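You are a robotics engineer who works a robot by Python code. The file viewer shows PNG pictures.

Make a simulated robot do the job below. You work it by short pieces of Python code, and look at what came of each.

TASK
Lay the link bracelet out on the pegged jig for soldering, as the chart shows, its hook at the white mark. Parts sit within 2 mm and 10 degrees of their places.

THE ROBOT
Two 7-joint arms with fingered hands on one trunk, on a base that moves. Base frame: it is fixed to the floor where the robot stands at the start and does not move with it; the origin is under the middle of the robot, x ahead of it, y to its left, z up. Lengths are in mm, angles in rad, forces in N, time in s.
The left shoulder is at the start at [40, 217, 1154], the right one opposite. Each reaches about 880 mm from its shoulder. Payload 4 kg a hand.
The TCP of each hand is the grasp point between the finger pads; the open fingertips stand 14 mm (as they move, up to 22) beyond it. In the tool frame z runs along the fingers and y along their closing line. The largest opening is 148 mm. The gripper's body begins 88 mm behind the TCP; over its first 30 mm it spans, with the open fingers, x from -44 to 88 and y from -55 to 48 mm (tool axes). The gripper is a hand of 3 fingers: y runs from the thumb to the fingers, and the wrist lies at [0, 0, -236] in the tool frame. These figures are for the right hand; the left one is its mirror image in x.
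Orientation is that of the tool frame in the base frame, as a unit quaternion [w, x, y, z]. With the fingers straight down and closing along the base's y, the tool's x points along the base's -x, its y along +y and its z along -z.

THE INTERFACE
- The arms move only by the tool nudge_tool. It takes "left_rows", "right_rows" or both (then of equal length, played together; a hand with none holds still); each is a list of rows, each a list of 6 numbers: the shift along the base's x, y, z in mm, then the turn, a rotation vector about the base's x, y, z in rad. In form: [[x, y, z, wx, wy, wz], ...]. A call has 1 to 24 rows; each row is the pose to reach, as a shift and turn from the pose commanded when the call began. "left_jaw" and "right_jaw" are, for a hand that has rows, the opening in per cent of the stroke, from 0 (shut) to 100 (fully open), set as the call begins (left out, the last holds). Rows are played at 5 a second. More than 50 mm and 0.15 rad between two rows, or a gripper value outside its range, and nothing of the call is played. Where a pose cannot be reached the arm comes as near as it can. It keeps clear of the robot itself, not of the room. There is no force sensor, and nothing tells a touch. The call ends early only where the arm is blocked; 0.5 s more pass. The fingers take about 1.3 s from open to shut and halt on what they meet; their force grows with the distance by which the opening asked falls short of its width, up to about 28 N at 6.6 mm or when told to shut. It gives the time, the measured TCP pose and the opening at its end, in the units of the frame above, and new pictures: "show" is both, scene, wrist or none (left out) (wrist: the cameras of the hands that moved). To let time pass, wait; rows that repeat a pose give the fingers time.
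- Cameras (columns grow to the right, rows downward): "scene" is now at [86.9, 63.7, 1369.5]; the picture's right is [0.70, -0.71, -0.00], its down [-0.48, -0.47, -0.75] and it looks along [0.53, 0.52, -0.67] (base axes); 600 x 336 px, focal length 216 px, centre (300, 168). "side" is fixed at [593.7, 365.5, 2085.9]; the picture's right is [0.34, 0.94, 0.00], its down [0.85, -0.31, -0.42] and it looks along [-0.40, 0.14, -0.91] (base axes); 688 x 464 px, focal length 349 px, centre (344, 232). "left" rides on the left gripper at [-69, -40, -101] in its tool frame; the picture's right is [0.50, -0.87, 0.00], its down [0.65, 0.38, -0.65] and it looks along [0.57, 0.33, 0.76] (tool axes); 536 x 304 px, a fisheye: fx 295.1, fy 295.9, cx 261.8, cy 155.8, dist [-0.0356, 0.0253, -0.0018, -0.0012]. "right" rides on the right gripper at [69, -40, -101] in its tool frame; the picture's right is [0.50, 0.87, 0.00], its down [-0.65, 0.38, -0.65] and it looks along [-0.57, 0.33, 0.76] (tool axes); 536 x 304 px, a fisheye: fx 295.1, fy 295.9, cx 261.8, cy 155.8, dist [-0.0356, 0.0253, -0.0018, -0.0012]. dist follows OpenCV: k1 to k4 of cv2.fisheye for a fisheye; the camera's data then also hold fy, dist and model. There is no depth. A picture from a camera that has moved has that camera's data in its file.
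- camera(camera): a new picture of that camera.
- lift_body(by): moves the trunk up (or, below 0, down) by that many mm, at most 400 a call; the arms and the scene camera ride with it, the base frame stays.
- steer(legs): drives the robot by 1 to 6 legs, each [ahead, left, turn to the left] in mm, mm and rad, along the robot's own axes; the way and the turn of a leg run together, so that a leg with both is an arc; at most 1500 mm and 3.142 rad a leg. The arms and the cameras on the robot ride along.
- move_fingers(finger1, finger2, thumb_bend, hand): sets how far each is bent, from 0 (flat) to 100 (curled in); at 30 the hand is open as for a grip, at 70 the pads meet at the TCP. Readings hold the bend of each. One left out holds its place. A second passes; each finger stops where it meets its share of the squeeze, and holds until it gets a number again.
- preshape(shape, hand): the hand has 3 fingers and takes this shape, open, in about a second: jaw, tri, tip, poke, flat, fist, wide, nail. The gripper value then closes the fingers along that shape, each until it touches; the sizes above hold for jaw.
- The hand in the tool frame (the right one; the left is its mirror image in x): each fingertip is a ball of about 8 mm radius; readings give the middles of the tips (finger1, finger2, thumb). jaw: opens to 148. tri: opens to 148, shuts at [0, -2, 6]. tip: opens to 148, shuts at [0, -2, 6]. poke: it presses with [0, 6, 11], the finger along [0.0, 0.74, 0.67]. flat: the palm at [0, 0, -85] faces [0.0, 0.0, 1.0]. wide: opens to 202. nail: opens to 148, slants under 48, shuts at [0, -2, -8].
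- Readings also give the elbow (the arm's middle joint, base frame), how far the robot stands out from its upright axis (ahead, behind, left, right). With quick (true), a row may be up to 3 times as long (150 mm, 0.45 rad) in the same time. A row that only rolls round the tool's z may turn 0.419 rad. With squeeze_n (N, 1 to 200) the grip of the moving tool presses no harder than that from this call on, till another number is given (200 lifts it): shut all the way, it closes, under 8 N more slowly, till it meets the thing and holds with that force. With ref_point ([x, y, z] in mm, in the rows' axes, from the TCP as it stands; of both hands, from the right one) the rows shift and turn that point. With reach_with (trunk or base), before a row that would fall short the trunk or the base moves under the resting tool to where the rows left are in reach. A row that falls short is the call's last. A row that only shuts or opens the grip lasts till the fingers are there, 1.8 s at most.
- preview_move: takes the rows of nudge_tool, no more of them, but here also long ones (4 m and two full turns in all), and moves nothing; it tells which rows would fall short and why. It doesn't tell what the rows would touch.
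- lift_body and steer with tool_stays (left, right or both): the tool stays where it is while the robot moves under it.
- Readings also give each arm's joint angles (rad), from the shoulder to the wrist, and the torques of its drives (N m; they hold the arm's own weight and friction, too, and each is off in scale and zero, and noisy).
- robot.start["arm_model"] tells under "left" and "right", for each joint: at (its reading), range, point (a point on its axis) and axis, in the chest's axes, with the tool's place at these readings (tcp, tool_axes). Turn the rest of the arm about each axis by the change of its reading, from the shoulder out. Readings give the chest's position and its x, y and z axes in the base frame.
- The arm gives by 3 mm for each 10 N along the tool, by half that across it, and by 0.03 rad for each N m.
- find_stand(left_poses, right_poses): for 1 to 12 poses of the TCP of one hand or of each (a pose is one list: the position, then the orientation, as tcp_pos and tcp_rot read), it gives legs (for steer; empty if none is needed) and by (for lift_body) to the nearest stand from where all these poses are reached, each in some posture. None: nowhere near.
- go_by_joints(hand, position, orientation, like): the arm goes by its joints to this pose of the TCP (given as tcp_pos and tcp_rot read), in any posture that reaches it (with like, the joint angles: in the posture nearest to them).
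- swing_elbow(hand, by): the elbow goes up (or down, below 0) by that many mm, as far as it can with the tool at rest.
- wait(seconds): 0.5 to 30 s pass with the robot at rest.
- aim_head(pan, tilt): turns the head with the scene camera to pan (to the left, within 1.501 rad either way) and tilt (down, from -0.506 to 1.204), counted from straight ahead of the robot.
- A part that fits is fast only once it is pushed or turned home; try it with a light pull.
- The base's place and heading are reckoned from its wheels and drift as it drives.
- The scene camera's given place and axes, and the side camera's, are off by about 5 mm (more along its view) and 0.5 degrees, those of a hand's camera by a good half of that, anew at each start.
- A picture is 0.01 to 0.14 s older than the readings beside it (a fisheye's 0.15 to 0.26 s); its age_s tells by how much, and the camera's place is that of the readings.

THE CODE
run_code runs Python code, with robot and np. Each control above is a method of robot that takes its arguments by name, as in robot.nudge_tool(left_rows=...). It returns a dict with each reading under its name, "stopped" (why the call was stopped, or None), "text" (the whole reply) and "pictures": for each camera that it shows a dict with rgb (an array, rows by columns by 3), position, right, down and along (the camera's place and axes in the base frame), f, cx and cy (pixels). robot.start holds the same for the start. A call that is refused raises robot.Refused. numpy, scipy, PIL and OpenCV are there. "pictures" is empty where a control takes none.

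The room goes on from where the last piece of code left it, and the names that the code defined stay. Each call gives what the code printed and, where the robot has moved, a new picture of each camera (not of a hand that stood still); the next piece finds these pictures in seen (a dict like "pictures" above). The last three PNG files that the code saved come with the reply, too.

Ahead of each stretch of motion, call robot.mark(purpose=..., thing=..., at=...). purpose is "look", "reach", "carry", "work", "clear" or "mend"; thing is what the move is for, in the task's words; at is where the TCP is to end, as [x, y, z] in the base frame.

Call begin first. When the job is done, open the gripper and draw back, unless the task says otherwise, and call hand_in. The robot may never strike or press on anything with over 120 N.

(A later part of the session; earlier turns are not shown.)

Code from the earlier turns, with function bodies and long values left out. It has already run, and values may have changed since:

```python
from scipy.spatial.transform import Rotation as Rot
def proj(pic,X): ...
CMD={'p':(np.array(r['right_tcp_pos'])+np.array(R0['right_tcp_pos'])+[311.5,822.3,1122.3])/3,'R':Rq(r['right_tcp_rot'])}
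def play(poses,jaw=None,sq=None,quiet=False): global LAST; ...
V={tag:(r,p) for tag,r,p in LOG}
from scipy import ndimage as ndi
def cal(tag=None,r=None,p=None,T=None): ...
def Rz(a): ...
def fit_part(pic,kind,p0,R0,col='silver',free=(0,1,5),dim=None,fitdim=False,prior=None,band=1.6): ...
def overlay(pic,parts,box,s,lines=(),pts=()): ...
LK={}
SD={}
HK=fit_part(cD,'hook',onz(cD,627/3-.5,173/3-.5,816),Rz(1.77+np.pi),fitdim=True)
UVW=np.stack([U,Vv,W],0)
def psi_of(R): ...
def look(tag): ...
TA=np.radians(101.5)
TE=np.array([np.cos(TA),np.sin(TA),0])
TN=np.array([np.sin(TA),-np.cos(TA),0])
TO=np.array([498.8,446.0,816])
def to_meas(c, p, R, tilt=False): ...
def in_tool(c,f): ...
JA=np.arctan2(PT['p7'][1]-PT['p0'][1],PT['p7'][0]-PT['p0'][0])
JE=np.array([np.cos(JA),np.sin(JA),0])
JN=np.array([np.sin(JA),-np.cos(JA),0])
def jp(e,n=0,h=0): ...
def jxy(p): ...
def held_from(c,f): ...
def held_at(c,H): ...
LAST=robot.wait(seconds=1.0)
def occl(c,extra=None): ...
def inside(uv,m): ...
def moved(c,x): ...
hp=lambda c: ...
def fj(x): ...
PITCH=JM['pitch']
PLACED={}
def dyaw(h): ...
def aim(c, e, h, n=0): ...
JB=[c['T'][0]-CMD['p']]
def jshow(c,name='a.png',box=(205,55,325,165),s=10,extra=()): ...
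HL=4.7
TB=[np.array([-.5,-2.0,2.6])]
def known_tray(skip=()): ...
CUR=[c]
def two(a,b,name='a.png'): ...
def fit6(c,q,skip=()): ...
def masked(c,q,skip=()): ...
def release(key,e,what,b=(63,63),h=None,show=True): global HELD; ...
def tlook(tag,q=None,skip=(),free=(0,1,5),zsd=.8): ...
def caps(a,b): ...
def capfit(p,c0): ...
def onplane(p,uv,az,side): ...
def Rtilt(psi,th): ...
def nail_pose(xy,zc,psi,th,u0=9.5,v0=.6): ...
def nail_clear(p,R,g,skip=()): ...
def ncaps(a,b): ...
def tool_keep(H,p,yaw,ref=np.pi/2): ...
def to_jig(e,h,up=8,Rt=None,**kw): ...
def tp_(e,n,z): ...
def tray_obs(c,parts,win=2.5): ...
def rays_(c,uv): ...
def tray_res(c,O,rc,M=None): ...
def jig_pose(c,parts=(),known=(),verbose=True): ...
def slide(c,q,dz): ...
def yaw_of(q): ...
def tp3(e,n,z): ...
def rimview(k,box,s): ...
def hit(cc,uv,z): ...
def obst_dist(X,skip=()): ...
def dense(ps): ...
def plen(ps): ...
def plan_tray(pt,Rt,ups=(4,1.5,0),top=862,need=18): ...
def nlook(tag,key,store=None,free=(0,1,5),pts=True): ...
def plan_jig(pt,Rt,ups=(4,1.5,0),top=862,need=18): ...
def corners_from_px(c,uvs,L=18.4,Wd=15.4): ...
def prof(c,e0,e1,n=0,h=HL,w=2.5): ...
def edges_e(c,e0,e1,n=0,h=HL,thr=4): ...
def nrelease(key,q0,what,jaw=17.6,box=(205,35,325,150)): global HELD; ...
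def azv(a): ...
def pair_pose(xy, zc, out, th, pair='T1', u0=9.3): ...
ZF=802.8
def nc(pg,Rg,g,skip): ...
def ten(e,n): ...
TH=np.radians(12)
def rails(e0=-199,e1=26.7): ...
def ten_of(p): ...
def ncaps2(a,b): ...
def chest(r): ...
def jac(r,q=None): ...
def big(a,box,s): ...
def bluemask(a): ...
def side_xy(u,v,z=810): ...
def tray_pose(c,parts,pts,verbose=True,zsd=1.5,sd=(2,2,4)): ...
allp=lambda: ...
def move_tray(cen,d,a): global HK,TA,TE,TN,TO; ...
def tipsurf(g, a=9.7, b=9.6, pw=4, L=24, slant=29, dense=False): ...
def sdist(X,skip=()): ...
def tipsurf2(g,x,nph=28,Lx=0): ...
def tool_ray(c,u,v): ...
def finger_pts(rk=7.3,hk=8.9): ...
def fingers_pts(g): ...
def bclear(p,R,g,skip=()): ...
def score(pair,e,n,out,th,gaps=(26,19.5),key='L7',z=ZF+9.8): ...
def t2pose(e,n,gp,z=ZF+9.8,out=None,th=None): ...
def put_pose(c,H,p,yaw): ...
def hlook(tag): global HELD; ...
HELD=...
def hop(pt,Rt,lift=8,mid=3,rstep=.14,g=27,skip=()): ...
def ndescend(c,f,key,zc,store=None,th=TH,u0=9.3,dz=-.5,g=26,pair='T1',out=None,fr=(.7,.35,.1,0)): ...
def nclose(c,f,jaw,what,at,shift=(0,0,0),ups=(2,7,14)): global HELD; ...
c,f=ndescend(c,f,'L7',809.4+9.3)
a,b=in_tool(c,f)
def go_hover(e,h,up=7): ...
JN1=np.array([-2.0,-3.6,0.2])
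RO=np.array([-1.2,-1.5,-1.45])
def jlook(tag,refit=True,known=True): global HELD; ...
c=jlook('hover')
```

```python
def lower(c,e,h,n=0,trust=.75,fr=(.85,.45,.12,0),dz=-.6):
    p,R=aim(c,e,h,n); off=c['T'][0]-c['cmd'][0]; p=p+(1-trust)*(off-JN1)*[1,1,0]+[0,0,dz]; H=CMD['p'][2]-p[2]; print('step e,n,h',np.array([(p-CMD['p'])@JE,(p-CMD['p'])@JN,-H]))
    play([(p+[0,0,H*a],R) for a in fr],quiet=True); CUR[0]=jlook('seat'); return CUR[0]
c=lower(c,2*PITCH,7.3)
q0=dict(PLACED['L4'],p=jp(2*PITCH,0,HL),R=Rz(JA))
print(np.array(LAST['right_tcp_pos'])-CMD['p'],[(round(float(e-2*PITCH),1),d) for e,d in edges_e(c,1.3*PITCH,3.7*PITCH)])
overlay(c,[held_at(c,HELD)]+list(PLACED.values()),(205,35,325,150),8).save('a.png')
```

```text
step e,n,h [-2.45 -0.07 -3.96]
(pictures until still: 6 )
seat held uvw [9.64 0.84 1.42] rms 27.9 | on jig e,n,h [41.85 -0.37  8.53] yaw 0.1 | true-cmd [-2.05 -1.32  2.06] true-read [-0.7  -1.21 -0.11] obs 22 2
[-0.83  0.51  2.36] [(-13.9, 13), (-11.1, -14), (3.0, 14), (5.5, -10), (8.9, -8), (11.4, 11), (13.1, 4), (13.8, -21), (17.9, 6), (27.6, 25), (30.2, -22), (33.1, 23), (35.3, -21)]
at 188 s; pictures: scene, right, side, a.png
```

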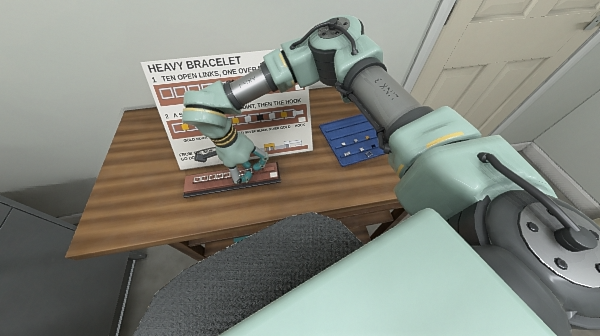

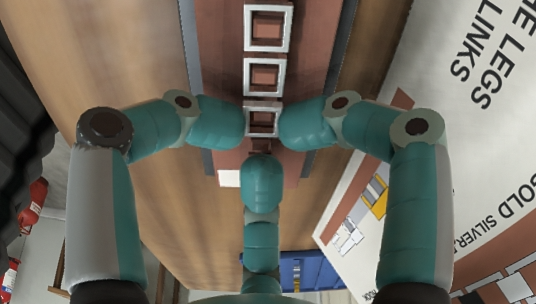

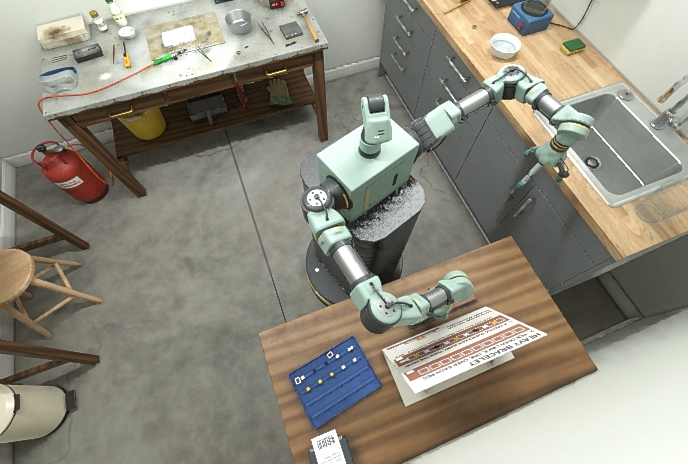

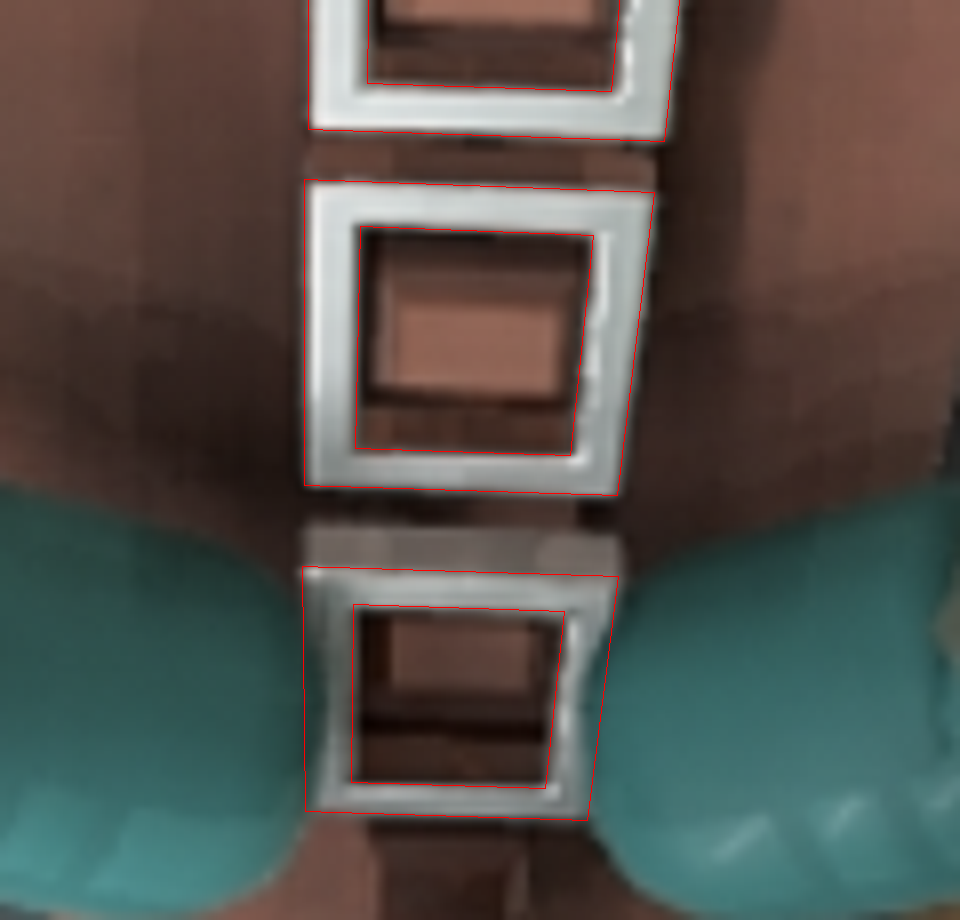

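```python
c=lower(c,2*PITCH+.1,5.0,n=-.15,trust=.95,fr=(.55,.15,0),dz=0)
print(np.array(LAST['right_tcp_pos'])-CMD['p'],[(round(float(e-2*PITCH),1),d) for e,d in edges_e(c,1.3*PITCH,3.7*PITCH)])
overlay(c,[q0]+list(PLACED.values()),(205,35,325,150),8).save('a.png')
```

```text
step e,n,h [ 0.15  0.2  -3.53]
jig fix [ 0.05  0.    0.87  0.32 -0.04  3.32] sd [0.11 2.   0.17] {'side': 24, 'rib': 0, 'peg': 0, 'pt': 0} rms 1.4
seat held uvw [9.11 1.32 1.54] rms 23.9 | on jig e,n,h [41.27 -0.48  4.42] yaw 0.3 | true-cmd [-2.87 -1.55  1.48] true-read [-1.19 -0.3  -0.58] obs 22 1
[-1.42 -1.65  2.08] [(-9.5, 5), (-7.2, -7), (-3.1, 5), (1.9, -4), (6.5, 14), (9.2, -11), (11.5, 13), (14.1, -16), (17.9, 10), (22.9, -4), (27.8, 27), (30.1, -22), (33.0, 26)]
at 189 s; pictures: scene, right, side, a.png
```

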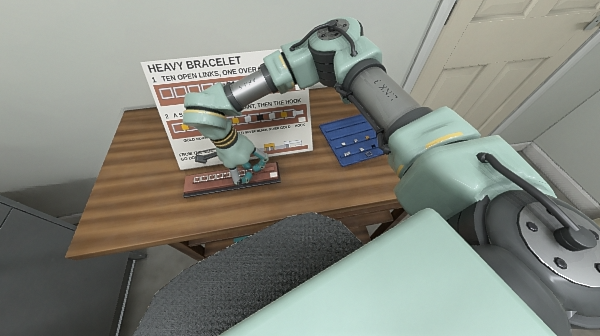

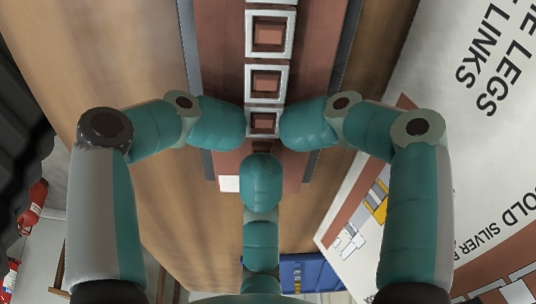

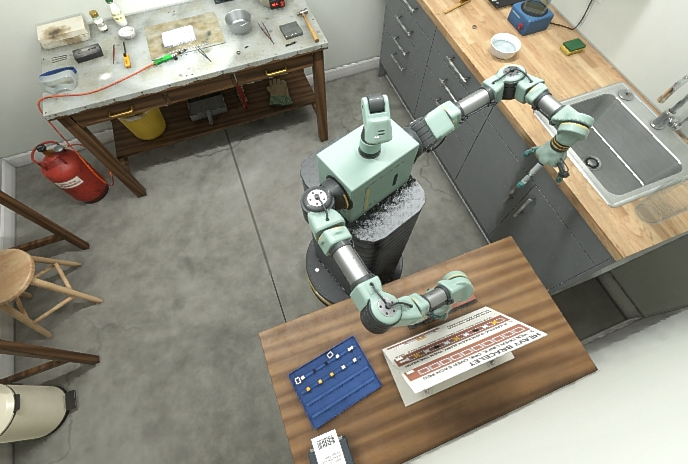

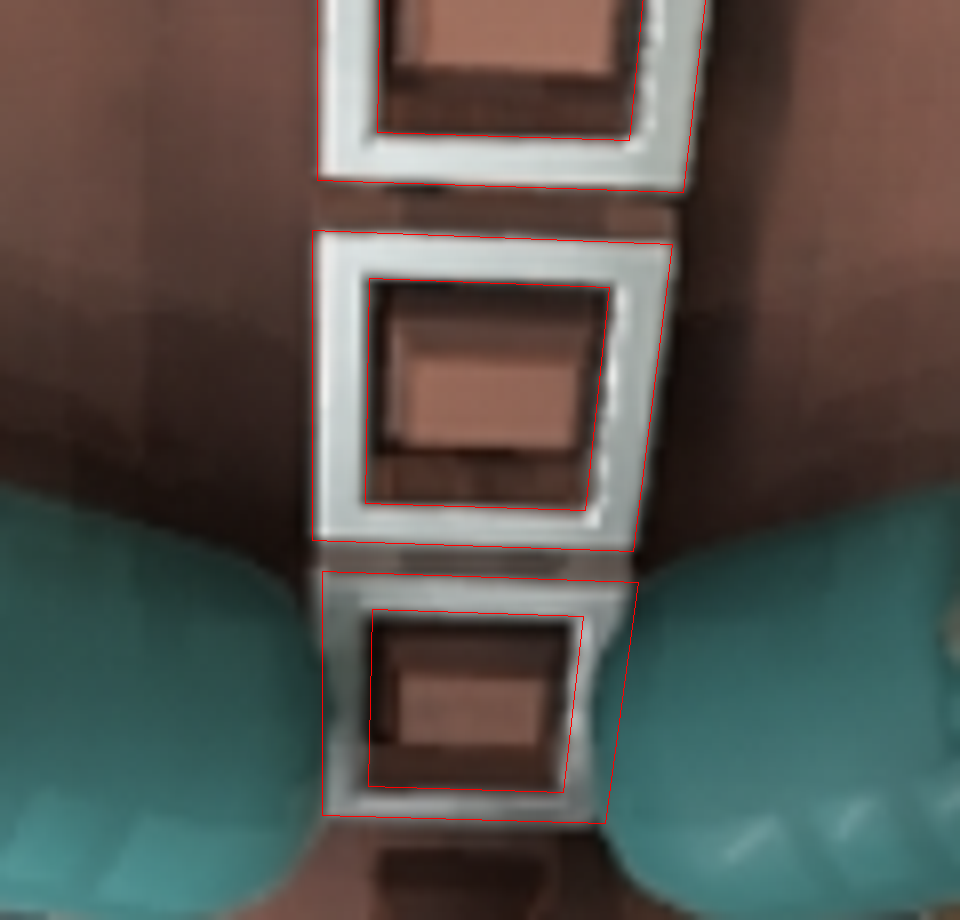

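```python
c,f=nrelease('L2',q0,'link on peg 3 of 10',jaw=18.2)
print([(round(float(e-2*PITCH),1),d) for e,d in edges_e(c,1.3*PITCH,3.7*PITCH)], LAST['right_fingertips'])
```

```text
t 191.0 tcp [433.4, 743.3, 831.1] err [-1.72 -0.25  2.08] rot err(mrad) [-10.   1.  -5.] gap 27.0 stopped None
(pictures until still: 5 )
lies at [ 0.72 -0.51  4.7 ] yaw 0.2 rms 15.9 | 6dof [ 0.88 -0.51  4.84] normal [0.01 0.01]
[(-12.0, 6), (-8.5, 9), (-6.0, -11), (-3.2, 5), (2.2, -4), (7.5, 20), (9.9, -13), (11.7, 13), (13.9, -19), (17.8, 6), (23.0, -5), (27.7, 22), (30.1, -25), (33.1, 26), (35.4, -22)] [[19.0, 10.1, -7.8], [-18.3, 10.0, -7.3], [0.6, -22.4, -8.3]]
at 191 s; pictures: scene, right, side, a.png
```

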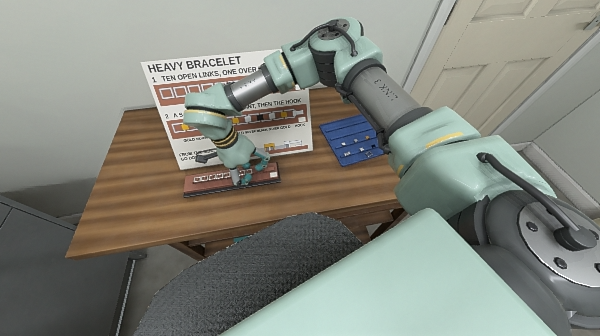

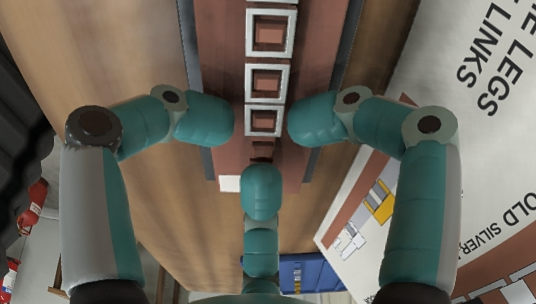

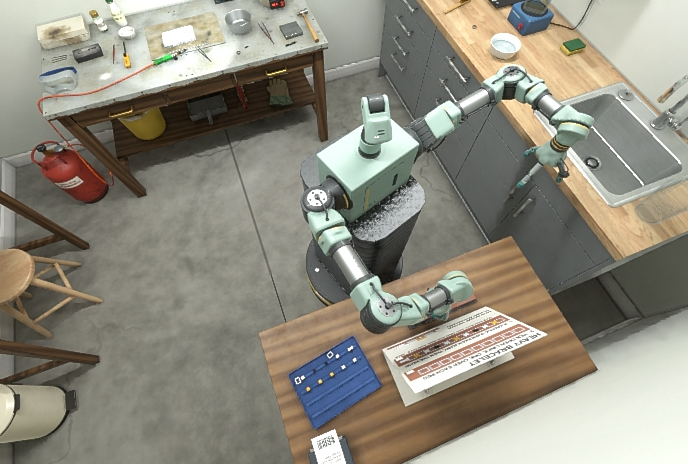

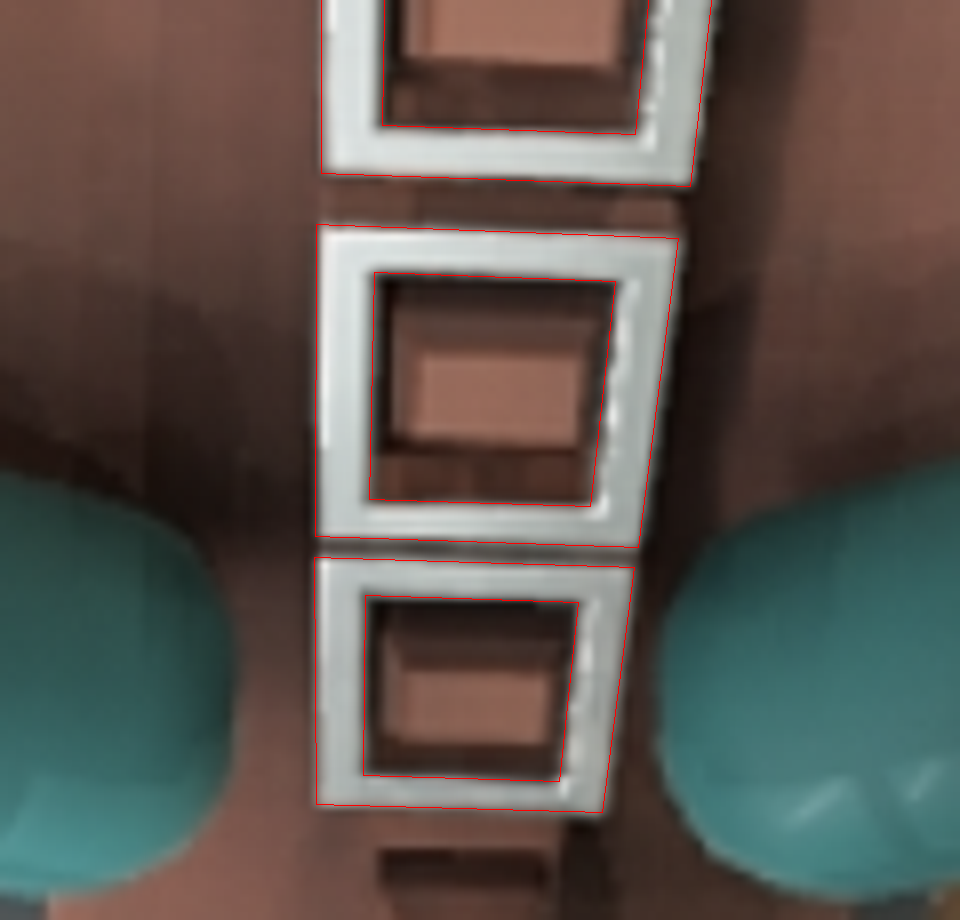

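```python
ks=[k for k in V if k.endswith(('L7h3','L7g','put3','L7h2'))]; print(ks)
CT={}
for k in ks[1:]:
    cc=cal(k); cc=tray_pose(moved(cc,np.array([-1.5,.5,1.5,0,0,0])),allp(),known_tray(('L9',)),verbose=True); CT[k]=cc
    for key in ('L9','L8'):
        q=LK[key]; uv=proj(cc,q['p'])[0]
        if 20<uv[0]<520 and 10<uv[1]<290:
            f=fit_part(cc,'link',q['p'],q['R']); print(k,key,uv,ten_of(f['p']),round(np.degrees(yaw_of(f)-TA),1),round(f['rms'],1))
cc=CT[ks[-1]]
L=[np.array([tp3(e,n,z) for e in np.linspace(-120,0,20)]) for n,z in ((-71.5,811),(-75.5,811),(-71.5,802.8))]
overlay(cc,[LK['L9'],SD['S3']],(0,10,150,150),7,lines=L+rails()).save('a.png')
```

```text
['83L7g', '86L7h2', '92put3', '93L7h3', '94L7g']
tray fix [-0.14  0.47 -0.04 -1.2   3.06 -0.74] sd [0.1  0.43 0.17] edges 55 pts 2 rms 0.76
86L7h2 L9 [ 85.44 138.87] [-64.35 -78.8  806.4 ] -30.8 25.5
86L7h2 L8 [222.37 261.14] [-194.61  -40.99  812.9 ] -190.1 51.9
tray fix [-0.5   0.45 -0.36  0.33 -0.46  4.56] sd [0.13 0.53 0.27] edges 37 pts 2 rms 0.72
92put3 L9 [111.24 209.43] [-65.87 -56.2  806.4 ] 25.5 1.5
92put3 L8 [264.12 285.84] [-187.31  -43.45  812.9 ] -191.5 11.3
tray fix [ 0.36  0.75 -0.23  3.47  2.82  3.48] sd [0.13 0.53 0.15] edges 32 pts 1 rms 0.72
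93L7h3 L9 [66.44 83.9 ] [-64.07 -57.73 806.4 ] 11.9 40.5
93L7h3 L8 [162.79 217.78] [-195.61  -40.85  812.9 ] -191.7 49.9
tray fix [ 0.61  0.65 -0.   -0.99  2.49  7.23] sd [0.13 0.53 0.13] edges 36 pts 1 rms 0.82
94L7g L9 [58.77 96.55] [-64.11 -57.75 806.4 ] 12.1 43.2
94L7g L8 [160.8  226.16] [-196.07  -40.33  812.9 ] -198.4 43.5
at 191 s; pictures: a.png
```

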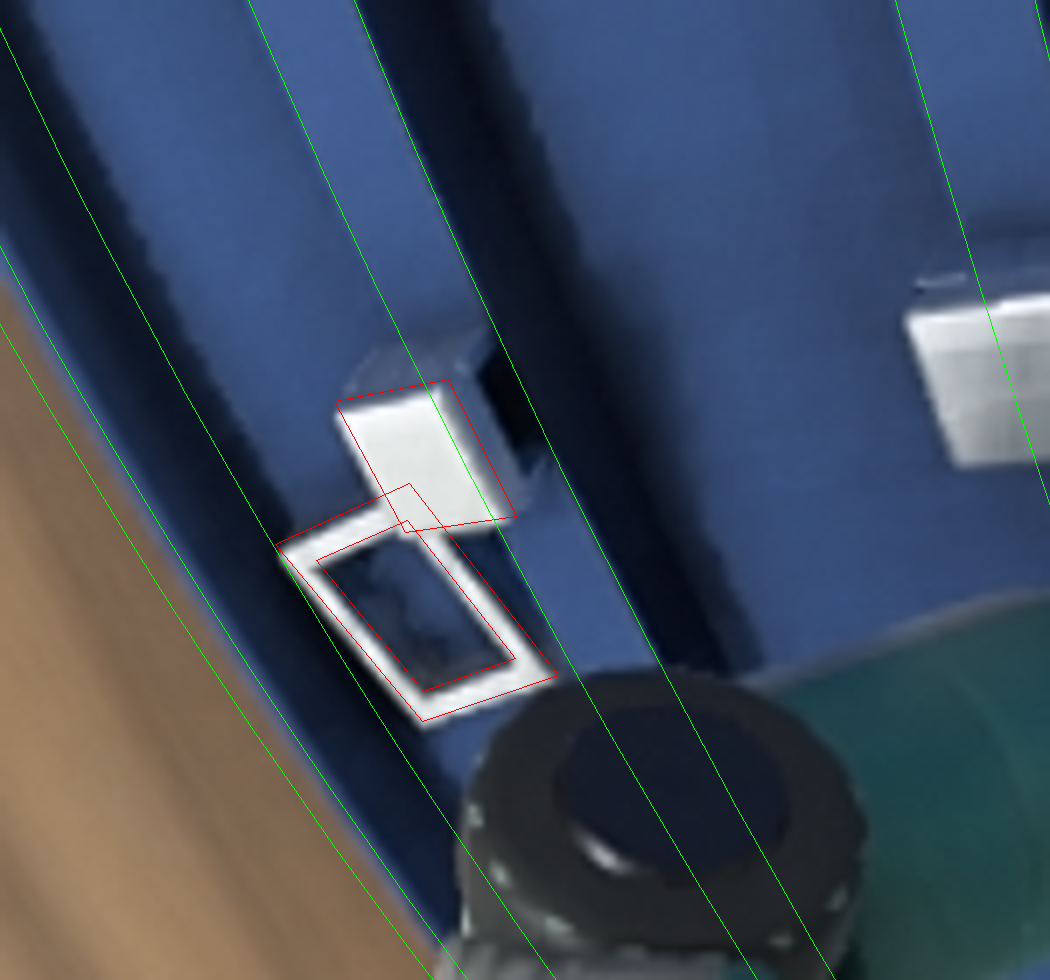

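```python
def rim_n(cc,z,es):
    x=cc['rgb'].astype(float); s=x[...,2]-x[...,0]; out=[]
    m=occl(cc)
    for e in es:
        ns=np.arange(-90,-62,.1); uv=proj(cc,tp_(e+0*ns,ns,z+0*ns))
        if not inside(uv,m): continue
        y=ndi.map_coordinates(s,[uv[:,1],uv[:,0]],order=1); g=np.gradient(ndi.gaussian_filter1d(y,4)); i=np.argmax(g)
        if g[i]>.8: out.append(ns[i])
    return (round(float(np.median(out)),1),len(out)) if out else None
views={'94L7g':CT['94L7g'],'93L7h3':CT['93L7h3'],'86L7h2':CT['86L7h2']}
cc=cal('84L7p'); views['last']=None
cc=cal([k for k in V if k.endswith('L7p')][-1]); cc=tray_pose(moved(cc,np.array([-.8,3.5,1.7,0,0,0])),allp(),known_tray()); views['last']=cc
for k,cc in views.items():
    print(k,ten_of(cc['position']),[(z,rim_n(cc,z,np.arange(-150,10,8.))) for z in (807,809,811,813)])
```

```text
tray fix [-0.03  0.09 -0.03  1.06 -6.47  5.84] sd [0.22 0.32 0.22] edges 35 pts 2 rms 0.83
94L7g [ 11.29  42.5  898.12] [(807, (-78.1, 4)), (809, (-75.4, 3)), (811, (-72.8, 3)), (813, (-70.1, 3))]
93L7h3 [  9.85  40.27 906.04] [(807, (-77.6, 6)), (809, (-75.2, 4)), (811, (-72.8, 4)), (813, (-70.4, 4))]
86L7h2 [-23.43  63.1  926.87] [(807, (-77.6, 4)), (809, (-75.2, 4)), (811, (-72.9, 4)), (813, (-70.6, 4))]
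last [-104.65  102.19  893.23] [(807, (-80.9, 12)), (809, (-76.6, 12)), (811, (-72.4, 12)), (813, (-68.2, 12))]
at 191 s; pictures: none, as the robot has not moved
```

```python
def sdist(X,skip=()):
    e=(X-TO)@TE; n=(X-TO)@TN; z=X[:,2]; out={}
    def bd(*d):
        d=np.array(d); return np.linalg.norm(np.clip(d,0,None),axis=0)+np.minimum(d.max(0),0)
    for k,n0 in enumerate((-39.5,0,39.5,79)): out['rail%d'%k]=bd(np.abs(e+86)-113,np.abs(n-n0)-3.65,z-809.4)
    out['rim']=np.minimum.reduce([bd(np.abs(n+72.1)-1.4,z-810.7,np.abs(e+85.5)-126),bd(np.abs(n-112)-1.8,z-810.7,np.abs(e+85.5)-126),bd(np.abs(e-38.6)-1.8,z-810.7,np.abs(n-19.75)-94),bd(np.abs(e+209.6)-1.8,z-810.7,np.abs(n-19.75)-94)])
    for k,q in list(LK.items())+list(SD.items())+([('H',HK)] if HK is not None else []):
        if k in skip: continue
        d=(X-q['p'])@q['R']; out[k]=bd(np.abs(d[:,0])-q['dim'][0]/2,np.abs(d[:,1])-q['dim'][1]/2,d[:,2])
    return out
LK['L9']=dict(LK['L9'],p=tp3(-64,-57.6,806.4),R=Rz(TA+np.radians(12)))
res=[]
for out in (177,180,183,186):
  for th in (-3,0,2,4):
    for n in (-54.5,-55.5,-56.5,-57.5):
        res.append((score('T2',-64,n,out,th,gaps=(26,19.5),key='L9'),out,th,n))
res.sort(key=lambda x:-min(x[0][0]+1,x[0][1])); print(*res[:8],sep='\n')
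for out,th,n in ((180,0,-55.5),(180,2,-56)):
  for gp in (26,19.5):
    pg,Rg=t2pose(-64,n,gp,out=out,th=th); print(out,th,n,gp,bclear(pg,Rg,gp,('L9',)))
pg,Rg=t2pose(-64,-55.5,19.5,out=180,th=0); print('f1 closing further',bclear(pg,Rg,13,('L9',))['f1'])
```

```text
((-0.2, 1.4), 180, 0, -55.5)
((-0.5, 2.4), 180, 0, -56.5)
((-0.5, 1.4), 180, 2, -55.5)
((0.3, 0.4), 180, 0, -54.5)
((-0.1, 0.4), 180, 2, -54.5)
((-0.6, 0.5), 180, 4, -54.5)
((-0.7, 0.5), 177, 0, -55.5)
((-0.7, 0.5), 183, 0, -55.5)
180 0 -55.5 26 {'f1': ('rail1', 0.9, 'S2', 5.1), 'f2': ('rim', -0.2, 'B1', 1.6), 'th': ('rim', -0.2, 'S3', 1.4)}
180 0 -55.5 19.5 {'f1': ('rail0', 0.6, 'S2', 5.3), 'f2': ('rim', -0.2, 'B1', 1.8), 'th': ('rim', -0.2, 'S3', 1.4)}
180 2 -56 26 {'f1': ('rail1', 2.4, 'S2', 5.1), 'f2': ('rim', -0.7, 'B1', 2.1), 'th': ('rim', -0.7, 'S3', 1.9)}
180 2 -56 19.5 {'f1': ('rail0', 0.6, 'S2', 5.4), 'f2': ('rim', -0.7, 'B1', 2.2), 'th': ('rim', -0.7, 'S3', 1.9)}
f1 closing further ('rail0', -1.0, 'S2', 5.4)
at 191 s; pictures: none, as the robot has not moved
```

```python
pg,Rg=t2pose(-64,-55.6,26,out=180,th=1)
OFF=np.array([-1.3,0.0,2.7])
ps=plan_tray(pg-OFF+[0,0,18],Rg)
robot.mark(purpose="reach", thing="link", at=[float(v) for v in pg])
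play(ps)
TB[0]=OFF.copy()
c,f=nlook('L9h','L9'); print(ten_of(f['p']),np.degrees(yaw_of(f)-TA),LAST['right_fingertips'])
def rims(): return [np.array([tp3(e,n,810.7) for e in np.linspace(-200,30,30)]) for n in (-70.7,-73.5)]
overlay(c,[f]+list(SD.values()),(150,30,390,220),4,lines=rails()+rims()).save('a.png')
```

```text
14 rows, chart clear 27 25 (455, 505, (0.1, 0.9))
t 194.9 tcp [475.4, 371.7, 824.2] err [ 1.02 -2.23  1.41] rot err(mrad) [-7.  5. -1.] gap 27.0 stopped None
tray fix [ 0.81 -1.54  0.3  -0.54 -1.1   5.8 ] sd [0.15 0.52 0.25] edges 34 pts 1 rms 0.59
part moved [-0.31  0.3   0.  ] yaw 113.2 in tool [ -4.47 -13.81  18.62] 42.2 rms 18.7 true-cmd [ 0.01 -2.46  2.43] read-cmd [ 1.02 -2.23  1.41]
[-63.65 -57.84 806.4 ] 12.45729821874101 [[19.0, 10.1, -7.8], [-18.3, 10.0, -7.3], [0.6, -22.4, -8.3]]
at 195 s; pictures: scene, right, side, a.png
```

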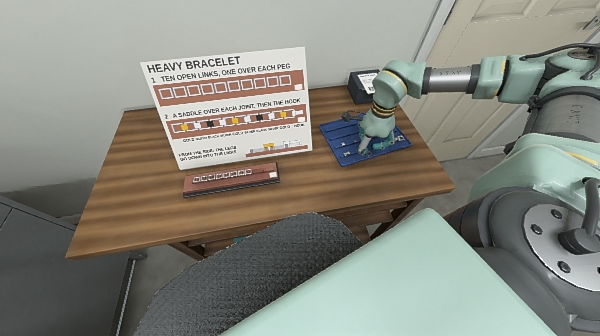

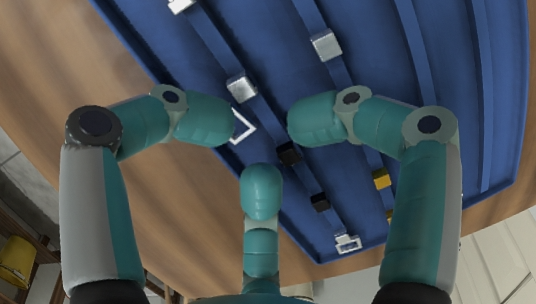

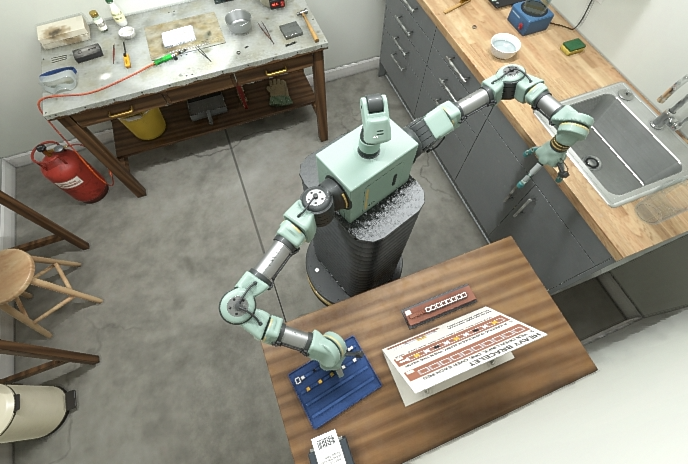

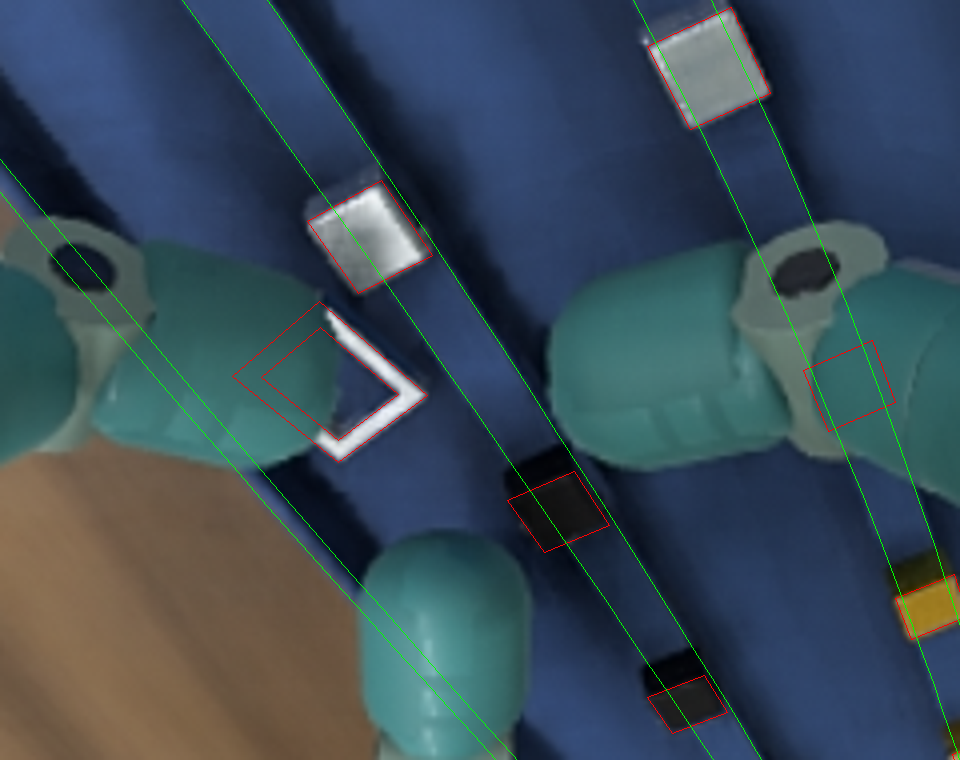

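```python
LK['L9']=f
pg,Rg=t2pose(-64.0,-56.0,27,out=180,th=1,z=ZF+9.8); print(bclear(pg,Rg,27))
p,R=to_meas(c,pg+[0,0,6],Rg); p=p+[0,0,-.9]; d=p-CMD['p']; print('step',d)
play([(p+[0,0,-d[2]*a],R) for a in (.75,.35,.1,0)])
TB[0]=TB[0]+[0,0,.9]
c,f=nlook('L9h2','L9'); print(ten_of(f['p']),np.degrees(yaw_of(f)-TA),'pose err',ten_of(c['T'][0])-ten_of(pg),Rot.from_matrix(c['T'][1]@Rg.T).as_rotvec()*1000)
overlay(c,[f]+list(SD.values()),(150,30,390,220),4,lines=rails()+rims()).save('a.png')
```

```text
{'f1': ('rail1', 1.3, 'S2', 5.1), 'f2': ('rim', -0.5, 'B1', 2.0), 'th': ('rim', -0.5, 'S3', 1.9)}
step [ -1.46   2.44 -12.63]
t 196.0 tcp [473.8, 374.3, 811.0] err [ 0.88 -2.06  0.84] rot err(mrad) [-7.  5.  3.] gap 27.0 stopped None
tray fix [ 0.13  0.93  0.31  0.67 -1.45  7.33] sd [0.12 0.5  0.22] edges 37 pts 1 rms 0.67
part moved [ 0.17 -0.12  0.  ] yaw 113.2 in tool [ -7.58 -11.05   6.22] 42.1 rms 21.5 true-cmd [ 0.22 -1.22  2.62] read-cmd [ 0.88 -2.06  0.84]
[-63.8 -57.7 806.4] 12.42118164564141 pose err [1.18 0.44 5.29] [-7.09  3.1   6.01]
at 196 s; pictures: scene, right, side, a.png
```

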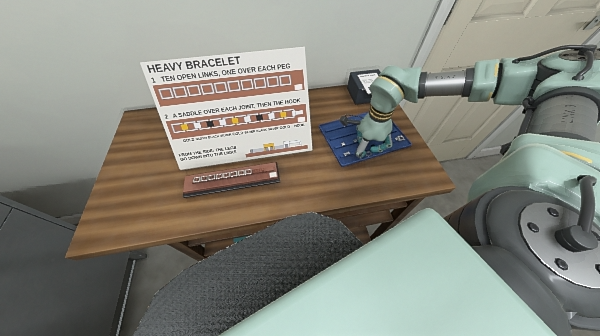

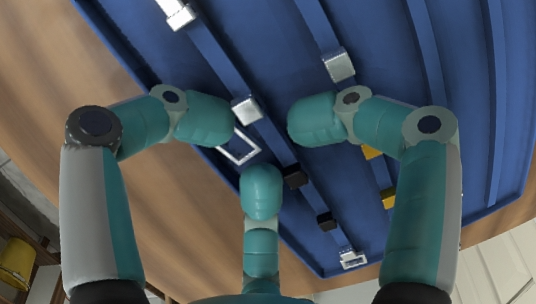

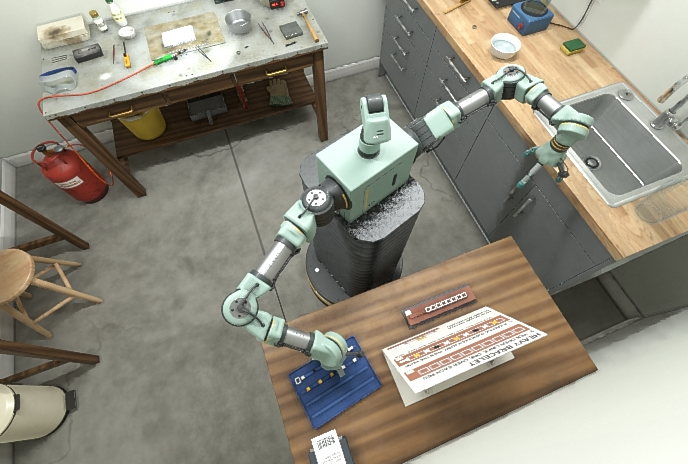

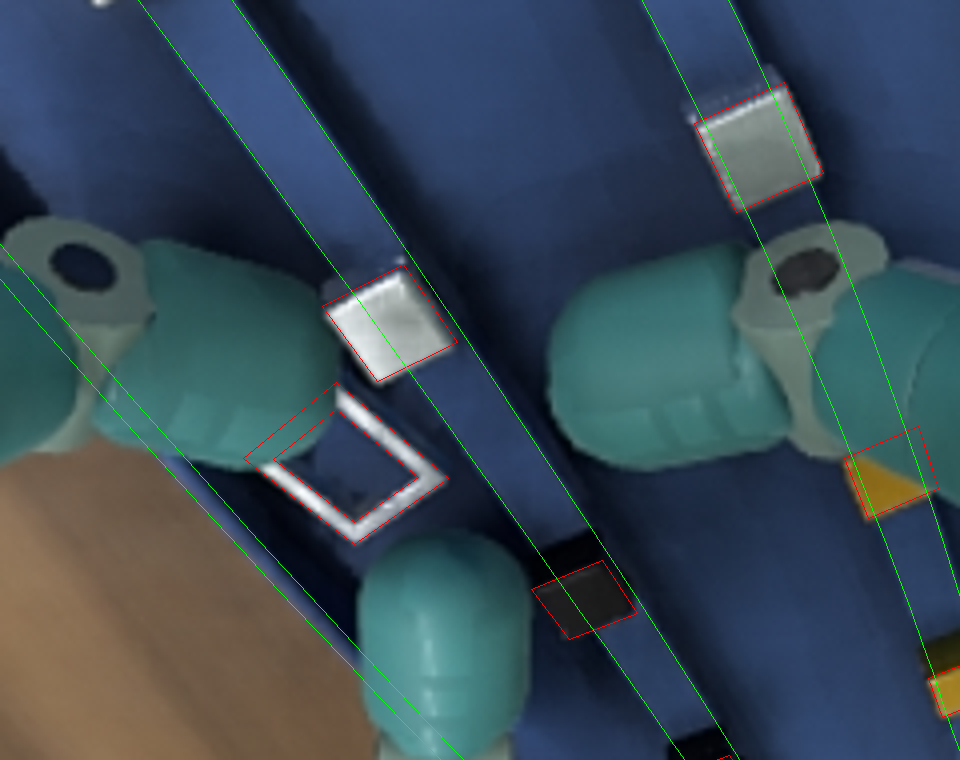

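```python
LK['L9']=f
p,R=to_meas(c,pg,Rg); p=p+[0,0,-.3]; d=p-CMD['p']; print('step',d)
play([(p+[0,0,-d[2]*a],R) for a in (.55,.15,0)])
c,f=nlook('L9g','L9'); print(ten_of(f['p']),np.degrees(yaw_of(f)-TA),'pose err',ten_of(c['T'][0])-ten_of(pg),bclear(*c['T'],27),LAST['right_fingertips'])
overlay(c,[f]+list(SD.values()),(150,30,390,220),4,lines=rails()+rims()).save('a.png')
```

```text
step [-0.21 -1.24 -5.59]
t 196.9 tcp [472.1, 373.4, 805.7] err [-0.61 -1.72  1.13] rot err(mrad) [-0.  3.  1.] gap 27.0 stopped None
(pictures until still: 4 )
tray fix [0.05 0.28 1.2  1.25 0.3  6.97] sd [0.12 0.47 0.23] edges 36 pts 1 rms 0.77
part moved [0.06 0.04 0.  ] yaw 112.7 in tool [ -6.47 -10.85   1.43] 42.1 rms 21.7 true-cmd [ 0.02 -1.07  3.45] read-cmd [-0.61 -1.72  1.13]
[-63.78 -57.64 806.4 ] 11.957527774300923 pose err [ 0.19 -0.16  0.53] {'f1': ('rail1', 1.8, 'S2', 5.0), 'f2': ('rim', -0.2, 'B1', 2.3), 'th': ('rim', -0.1, 'S3', 2.0)} [[19.0, 10.1, -7.8], [-18.3, 10.0, -7.3], [0.6, -22.4, -8.3]]
at 197 s; pictures: scene, right, side, a.png
```

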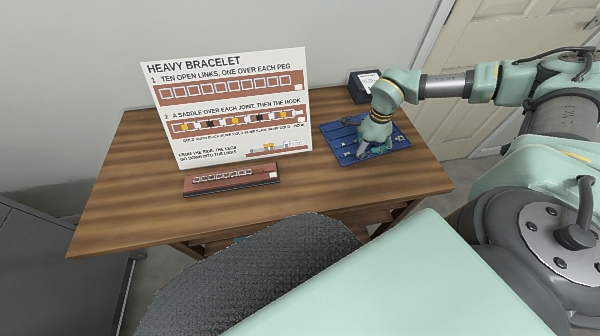

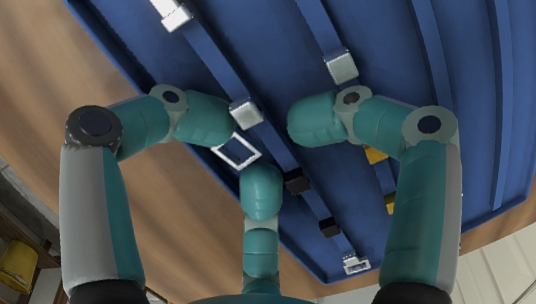

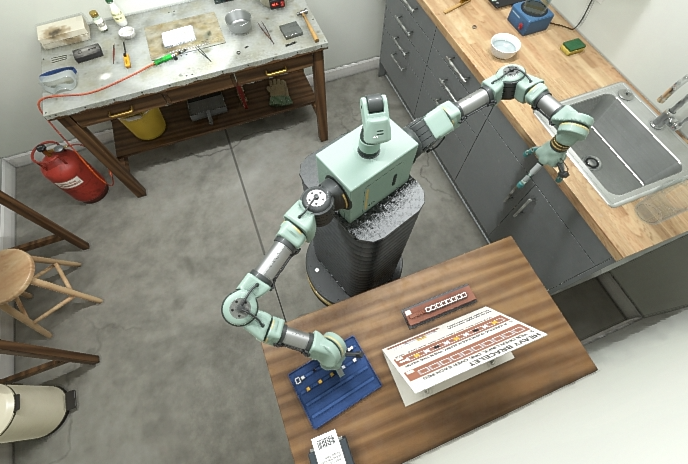

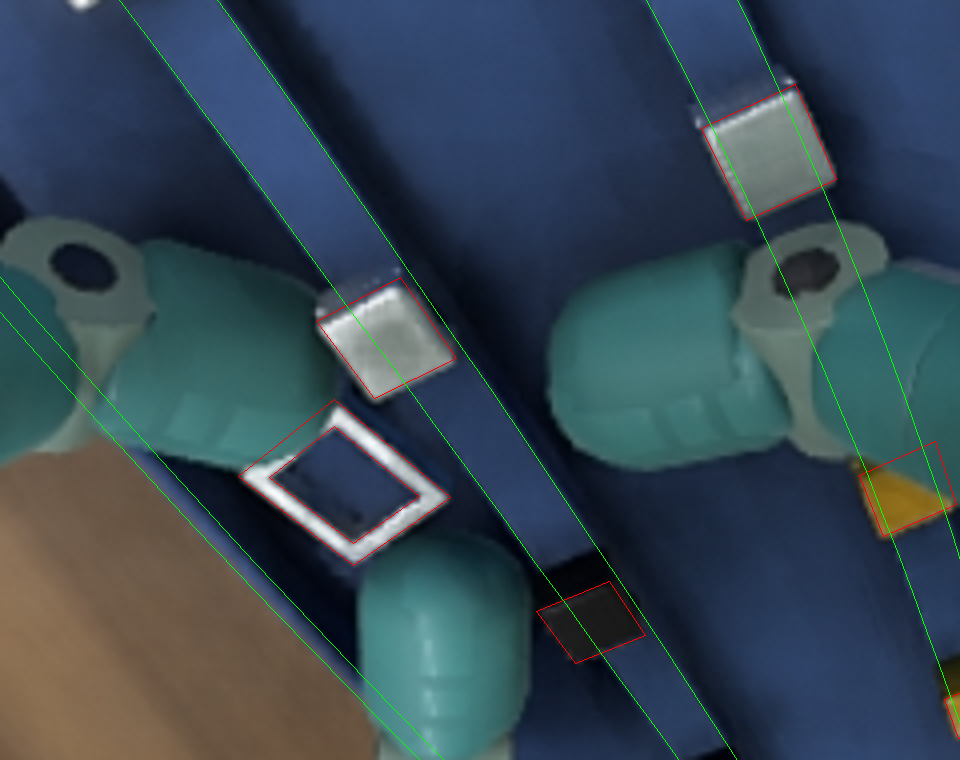

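```python
LK['L9']=f; H0=held_from(c,f)
P0=CMD['p'].copy(); p=P0-TN*1.2+[0,0,-.4]; R=CMD['R']
play([((P0+p)/2,R),(p,R)],jaw=13.0,sq=5)
c1=look('L9c'); print(LAST['right_fingertips'])
c1.update(cal(p=c1,T=(c1['cmd'][0]+TB[0],c1['T'][1]))); c1=tray_pose(c1,allp(),known_tray(('L9',)))
q=LK['L9']; f=fit_part(c1,'link',q['p'],q['R']); f['col']='silver'; print(ten_of(f['p']),np.degrees(yaw_of(f)-TA),f['rms'],in_tool(c1,f),bclear(*c1['T'],20.5))
overlay(c1,[f]+list(SD.values()),(170,70,350,220),6,lines=rails()+rims()).save('a.png')
```

```text
t 198.2 tcp [471.6, 372.4, 805.0] err [ 0.07 -2.5   0.83] rot err(mrad) [-0.  3.  1.] gap 20.7 stopped None
(pictures until still: 8 )
[[13.5, 7.9, -10.0], [-15.4, 9.3, -8.1], [0.5, -19.4, -9.0]]
tray fix [ 0.35  0.22 -0.79  1.15 -0.76  4.79] sd [0.11 0.46 0.23] edges 35 pts 1 rms 0.65
[-63.   -56.85 806.4 ] 15.141540635111372 23.037203368078853 (array([-5.13, -9.75,  0.25]), np.float64(45.428519872472556)) {'f1': ('rail0', 1.5, 'S2', 5.1), 'f2': ('rim', -0.7, 'L9', 0.5), 'th': ('rim', -0.5, 'L9', -0.2)}
at 198 s; pictures: scene, right, side, a.png
```

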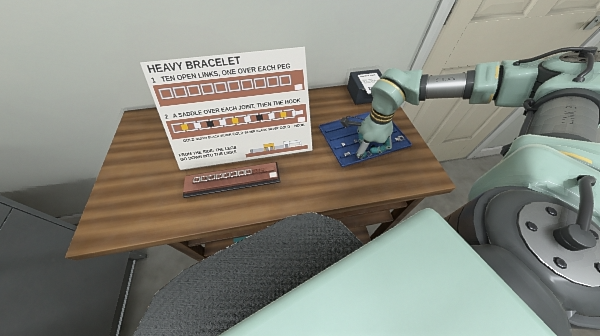

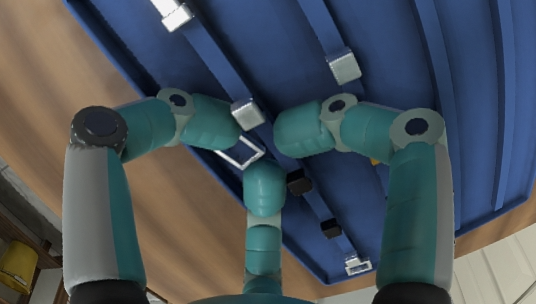

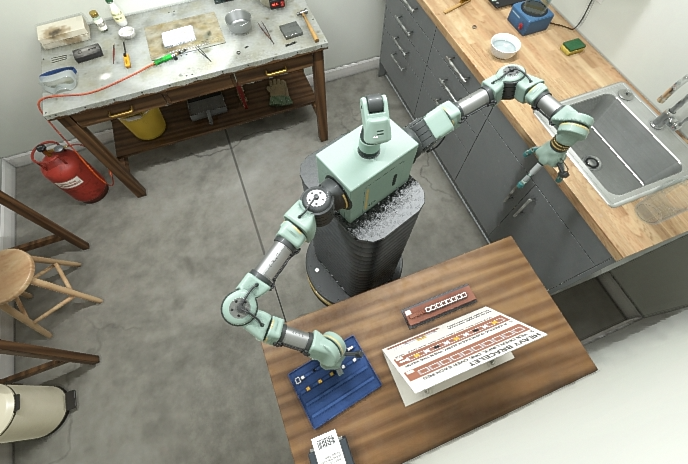

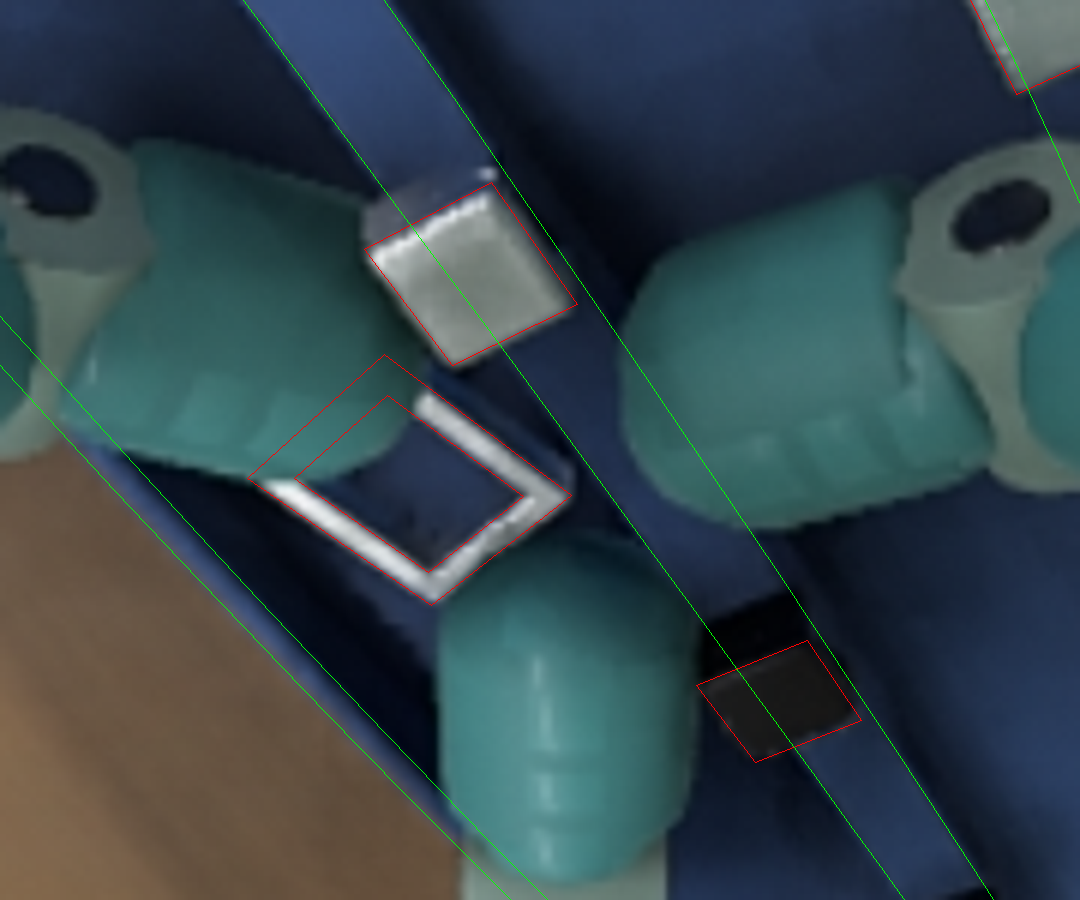

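```python
HELD=held_from(c1,f); del LK['L9']
robot.mark(purpose="carry", thing="link (to a free rail, for a grip across its width)", at=[float(v) for v in tp3(-33,39.5,815)])
p=CMD['p'].copy(); R=CMD['R']
play([(p-TN*b+[0,0,a],R) for a,b in ((2,0),(7,.5),(14,.8),(20,.8))])
TB[0]=c1['T'][0]-c1['cmd'][0]+[0,0,-1]
c2,f=hlook('L9l'); print(LAST['right_fingertips'])
g=fit_part(c2,'link',f['p'],f['R'],free=(0,1,3,4,5)); print(g['R'][:,2],g['rms'])
overlay(c2,[f]+list(SD.values()),(170,70,350,220),6,lines=rails()+rims()).save('a.png')
```

```text
t 199.5 tcp [470.3, 373.9, 824.1] err [-0.45 -0.85 -0.07] rot err(mrad) [-0.  3.  1.] gap 20.7 stopped None
tray fix [ 0.19  1.05 -0.24  0.61 -1.44  3.5 ] sd [0.12 0.41 0.26] edges 35 pts 2 rms 0.57
held at [-61.26 -58.04 825.16] yaw 11.3 rms 25.7 uvw [ -4.89 -10.78   0.24] true-cmd [0.56 0.2  1.41]
[[12.9, 7.2, -9.5], [-16.4, 10.1, -7.7], [-0.1, -19.6, -7.9]]
[-0.02  0.02  1.  ] 25.811944167134186
at 200 s; pictures: scene, right, side, a.png
```

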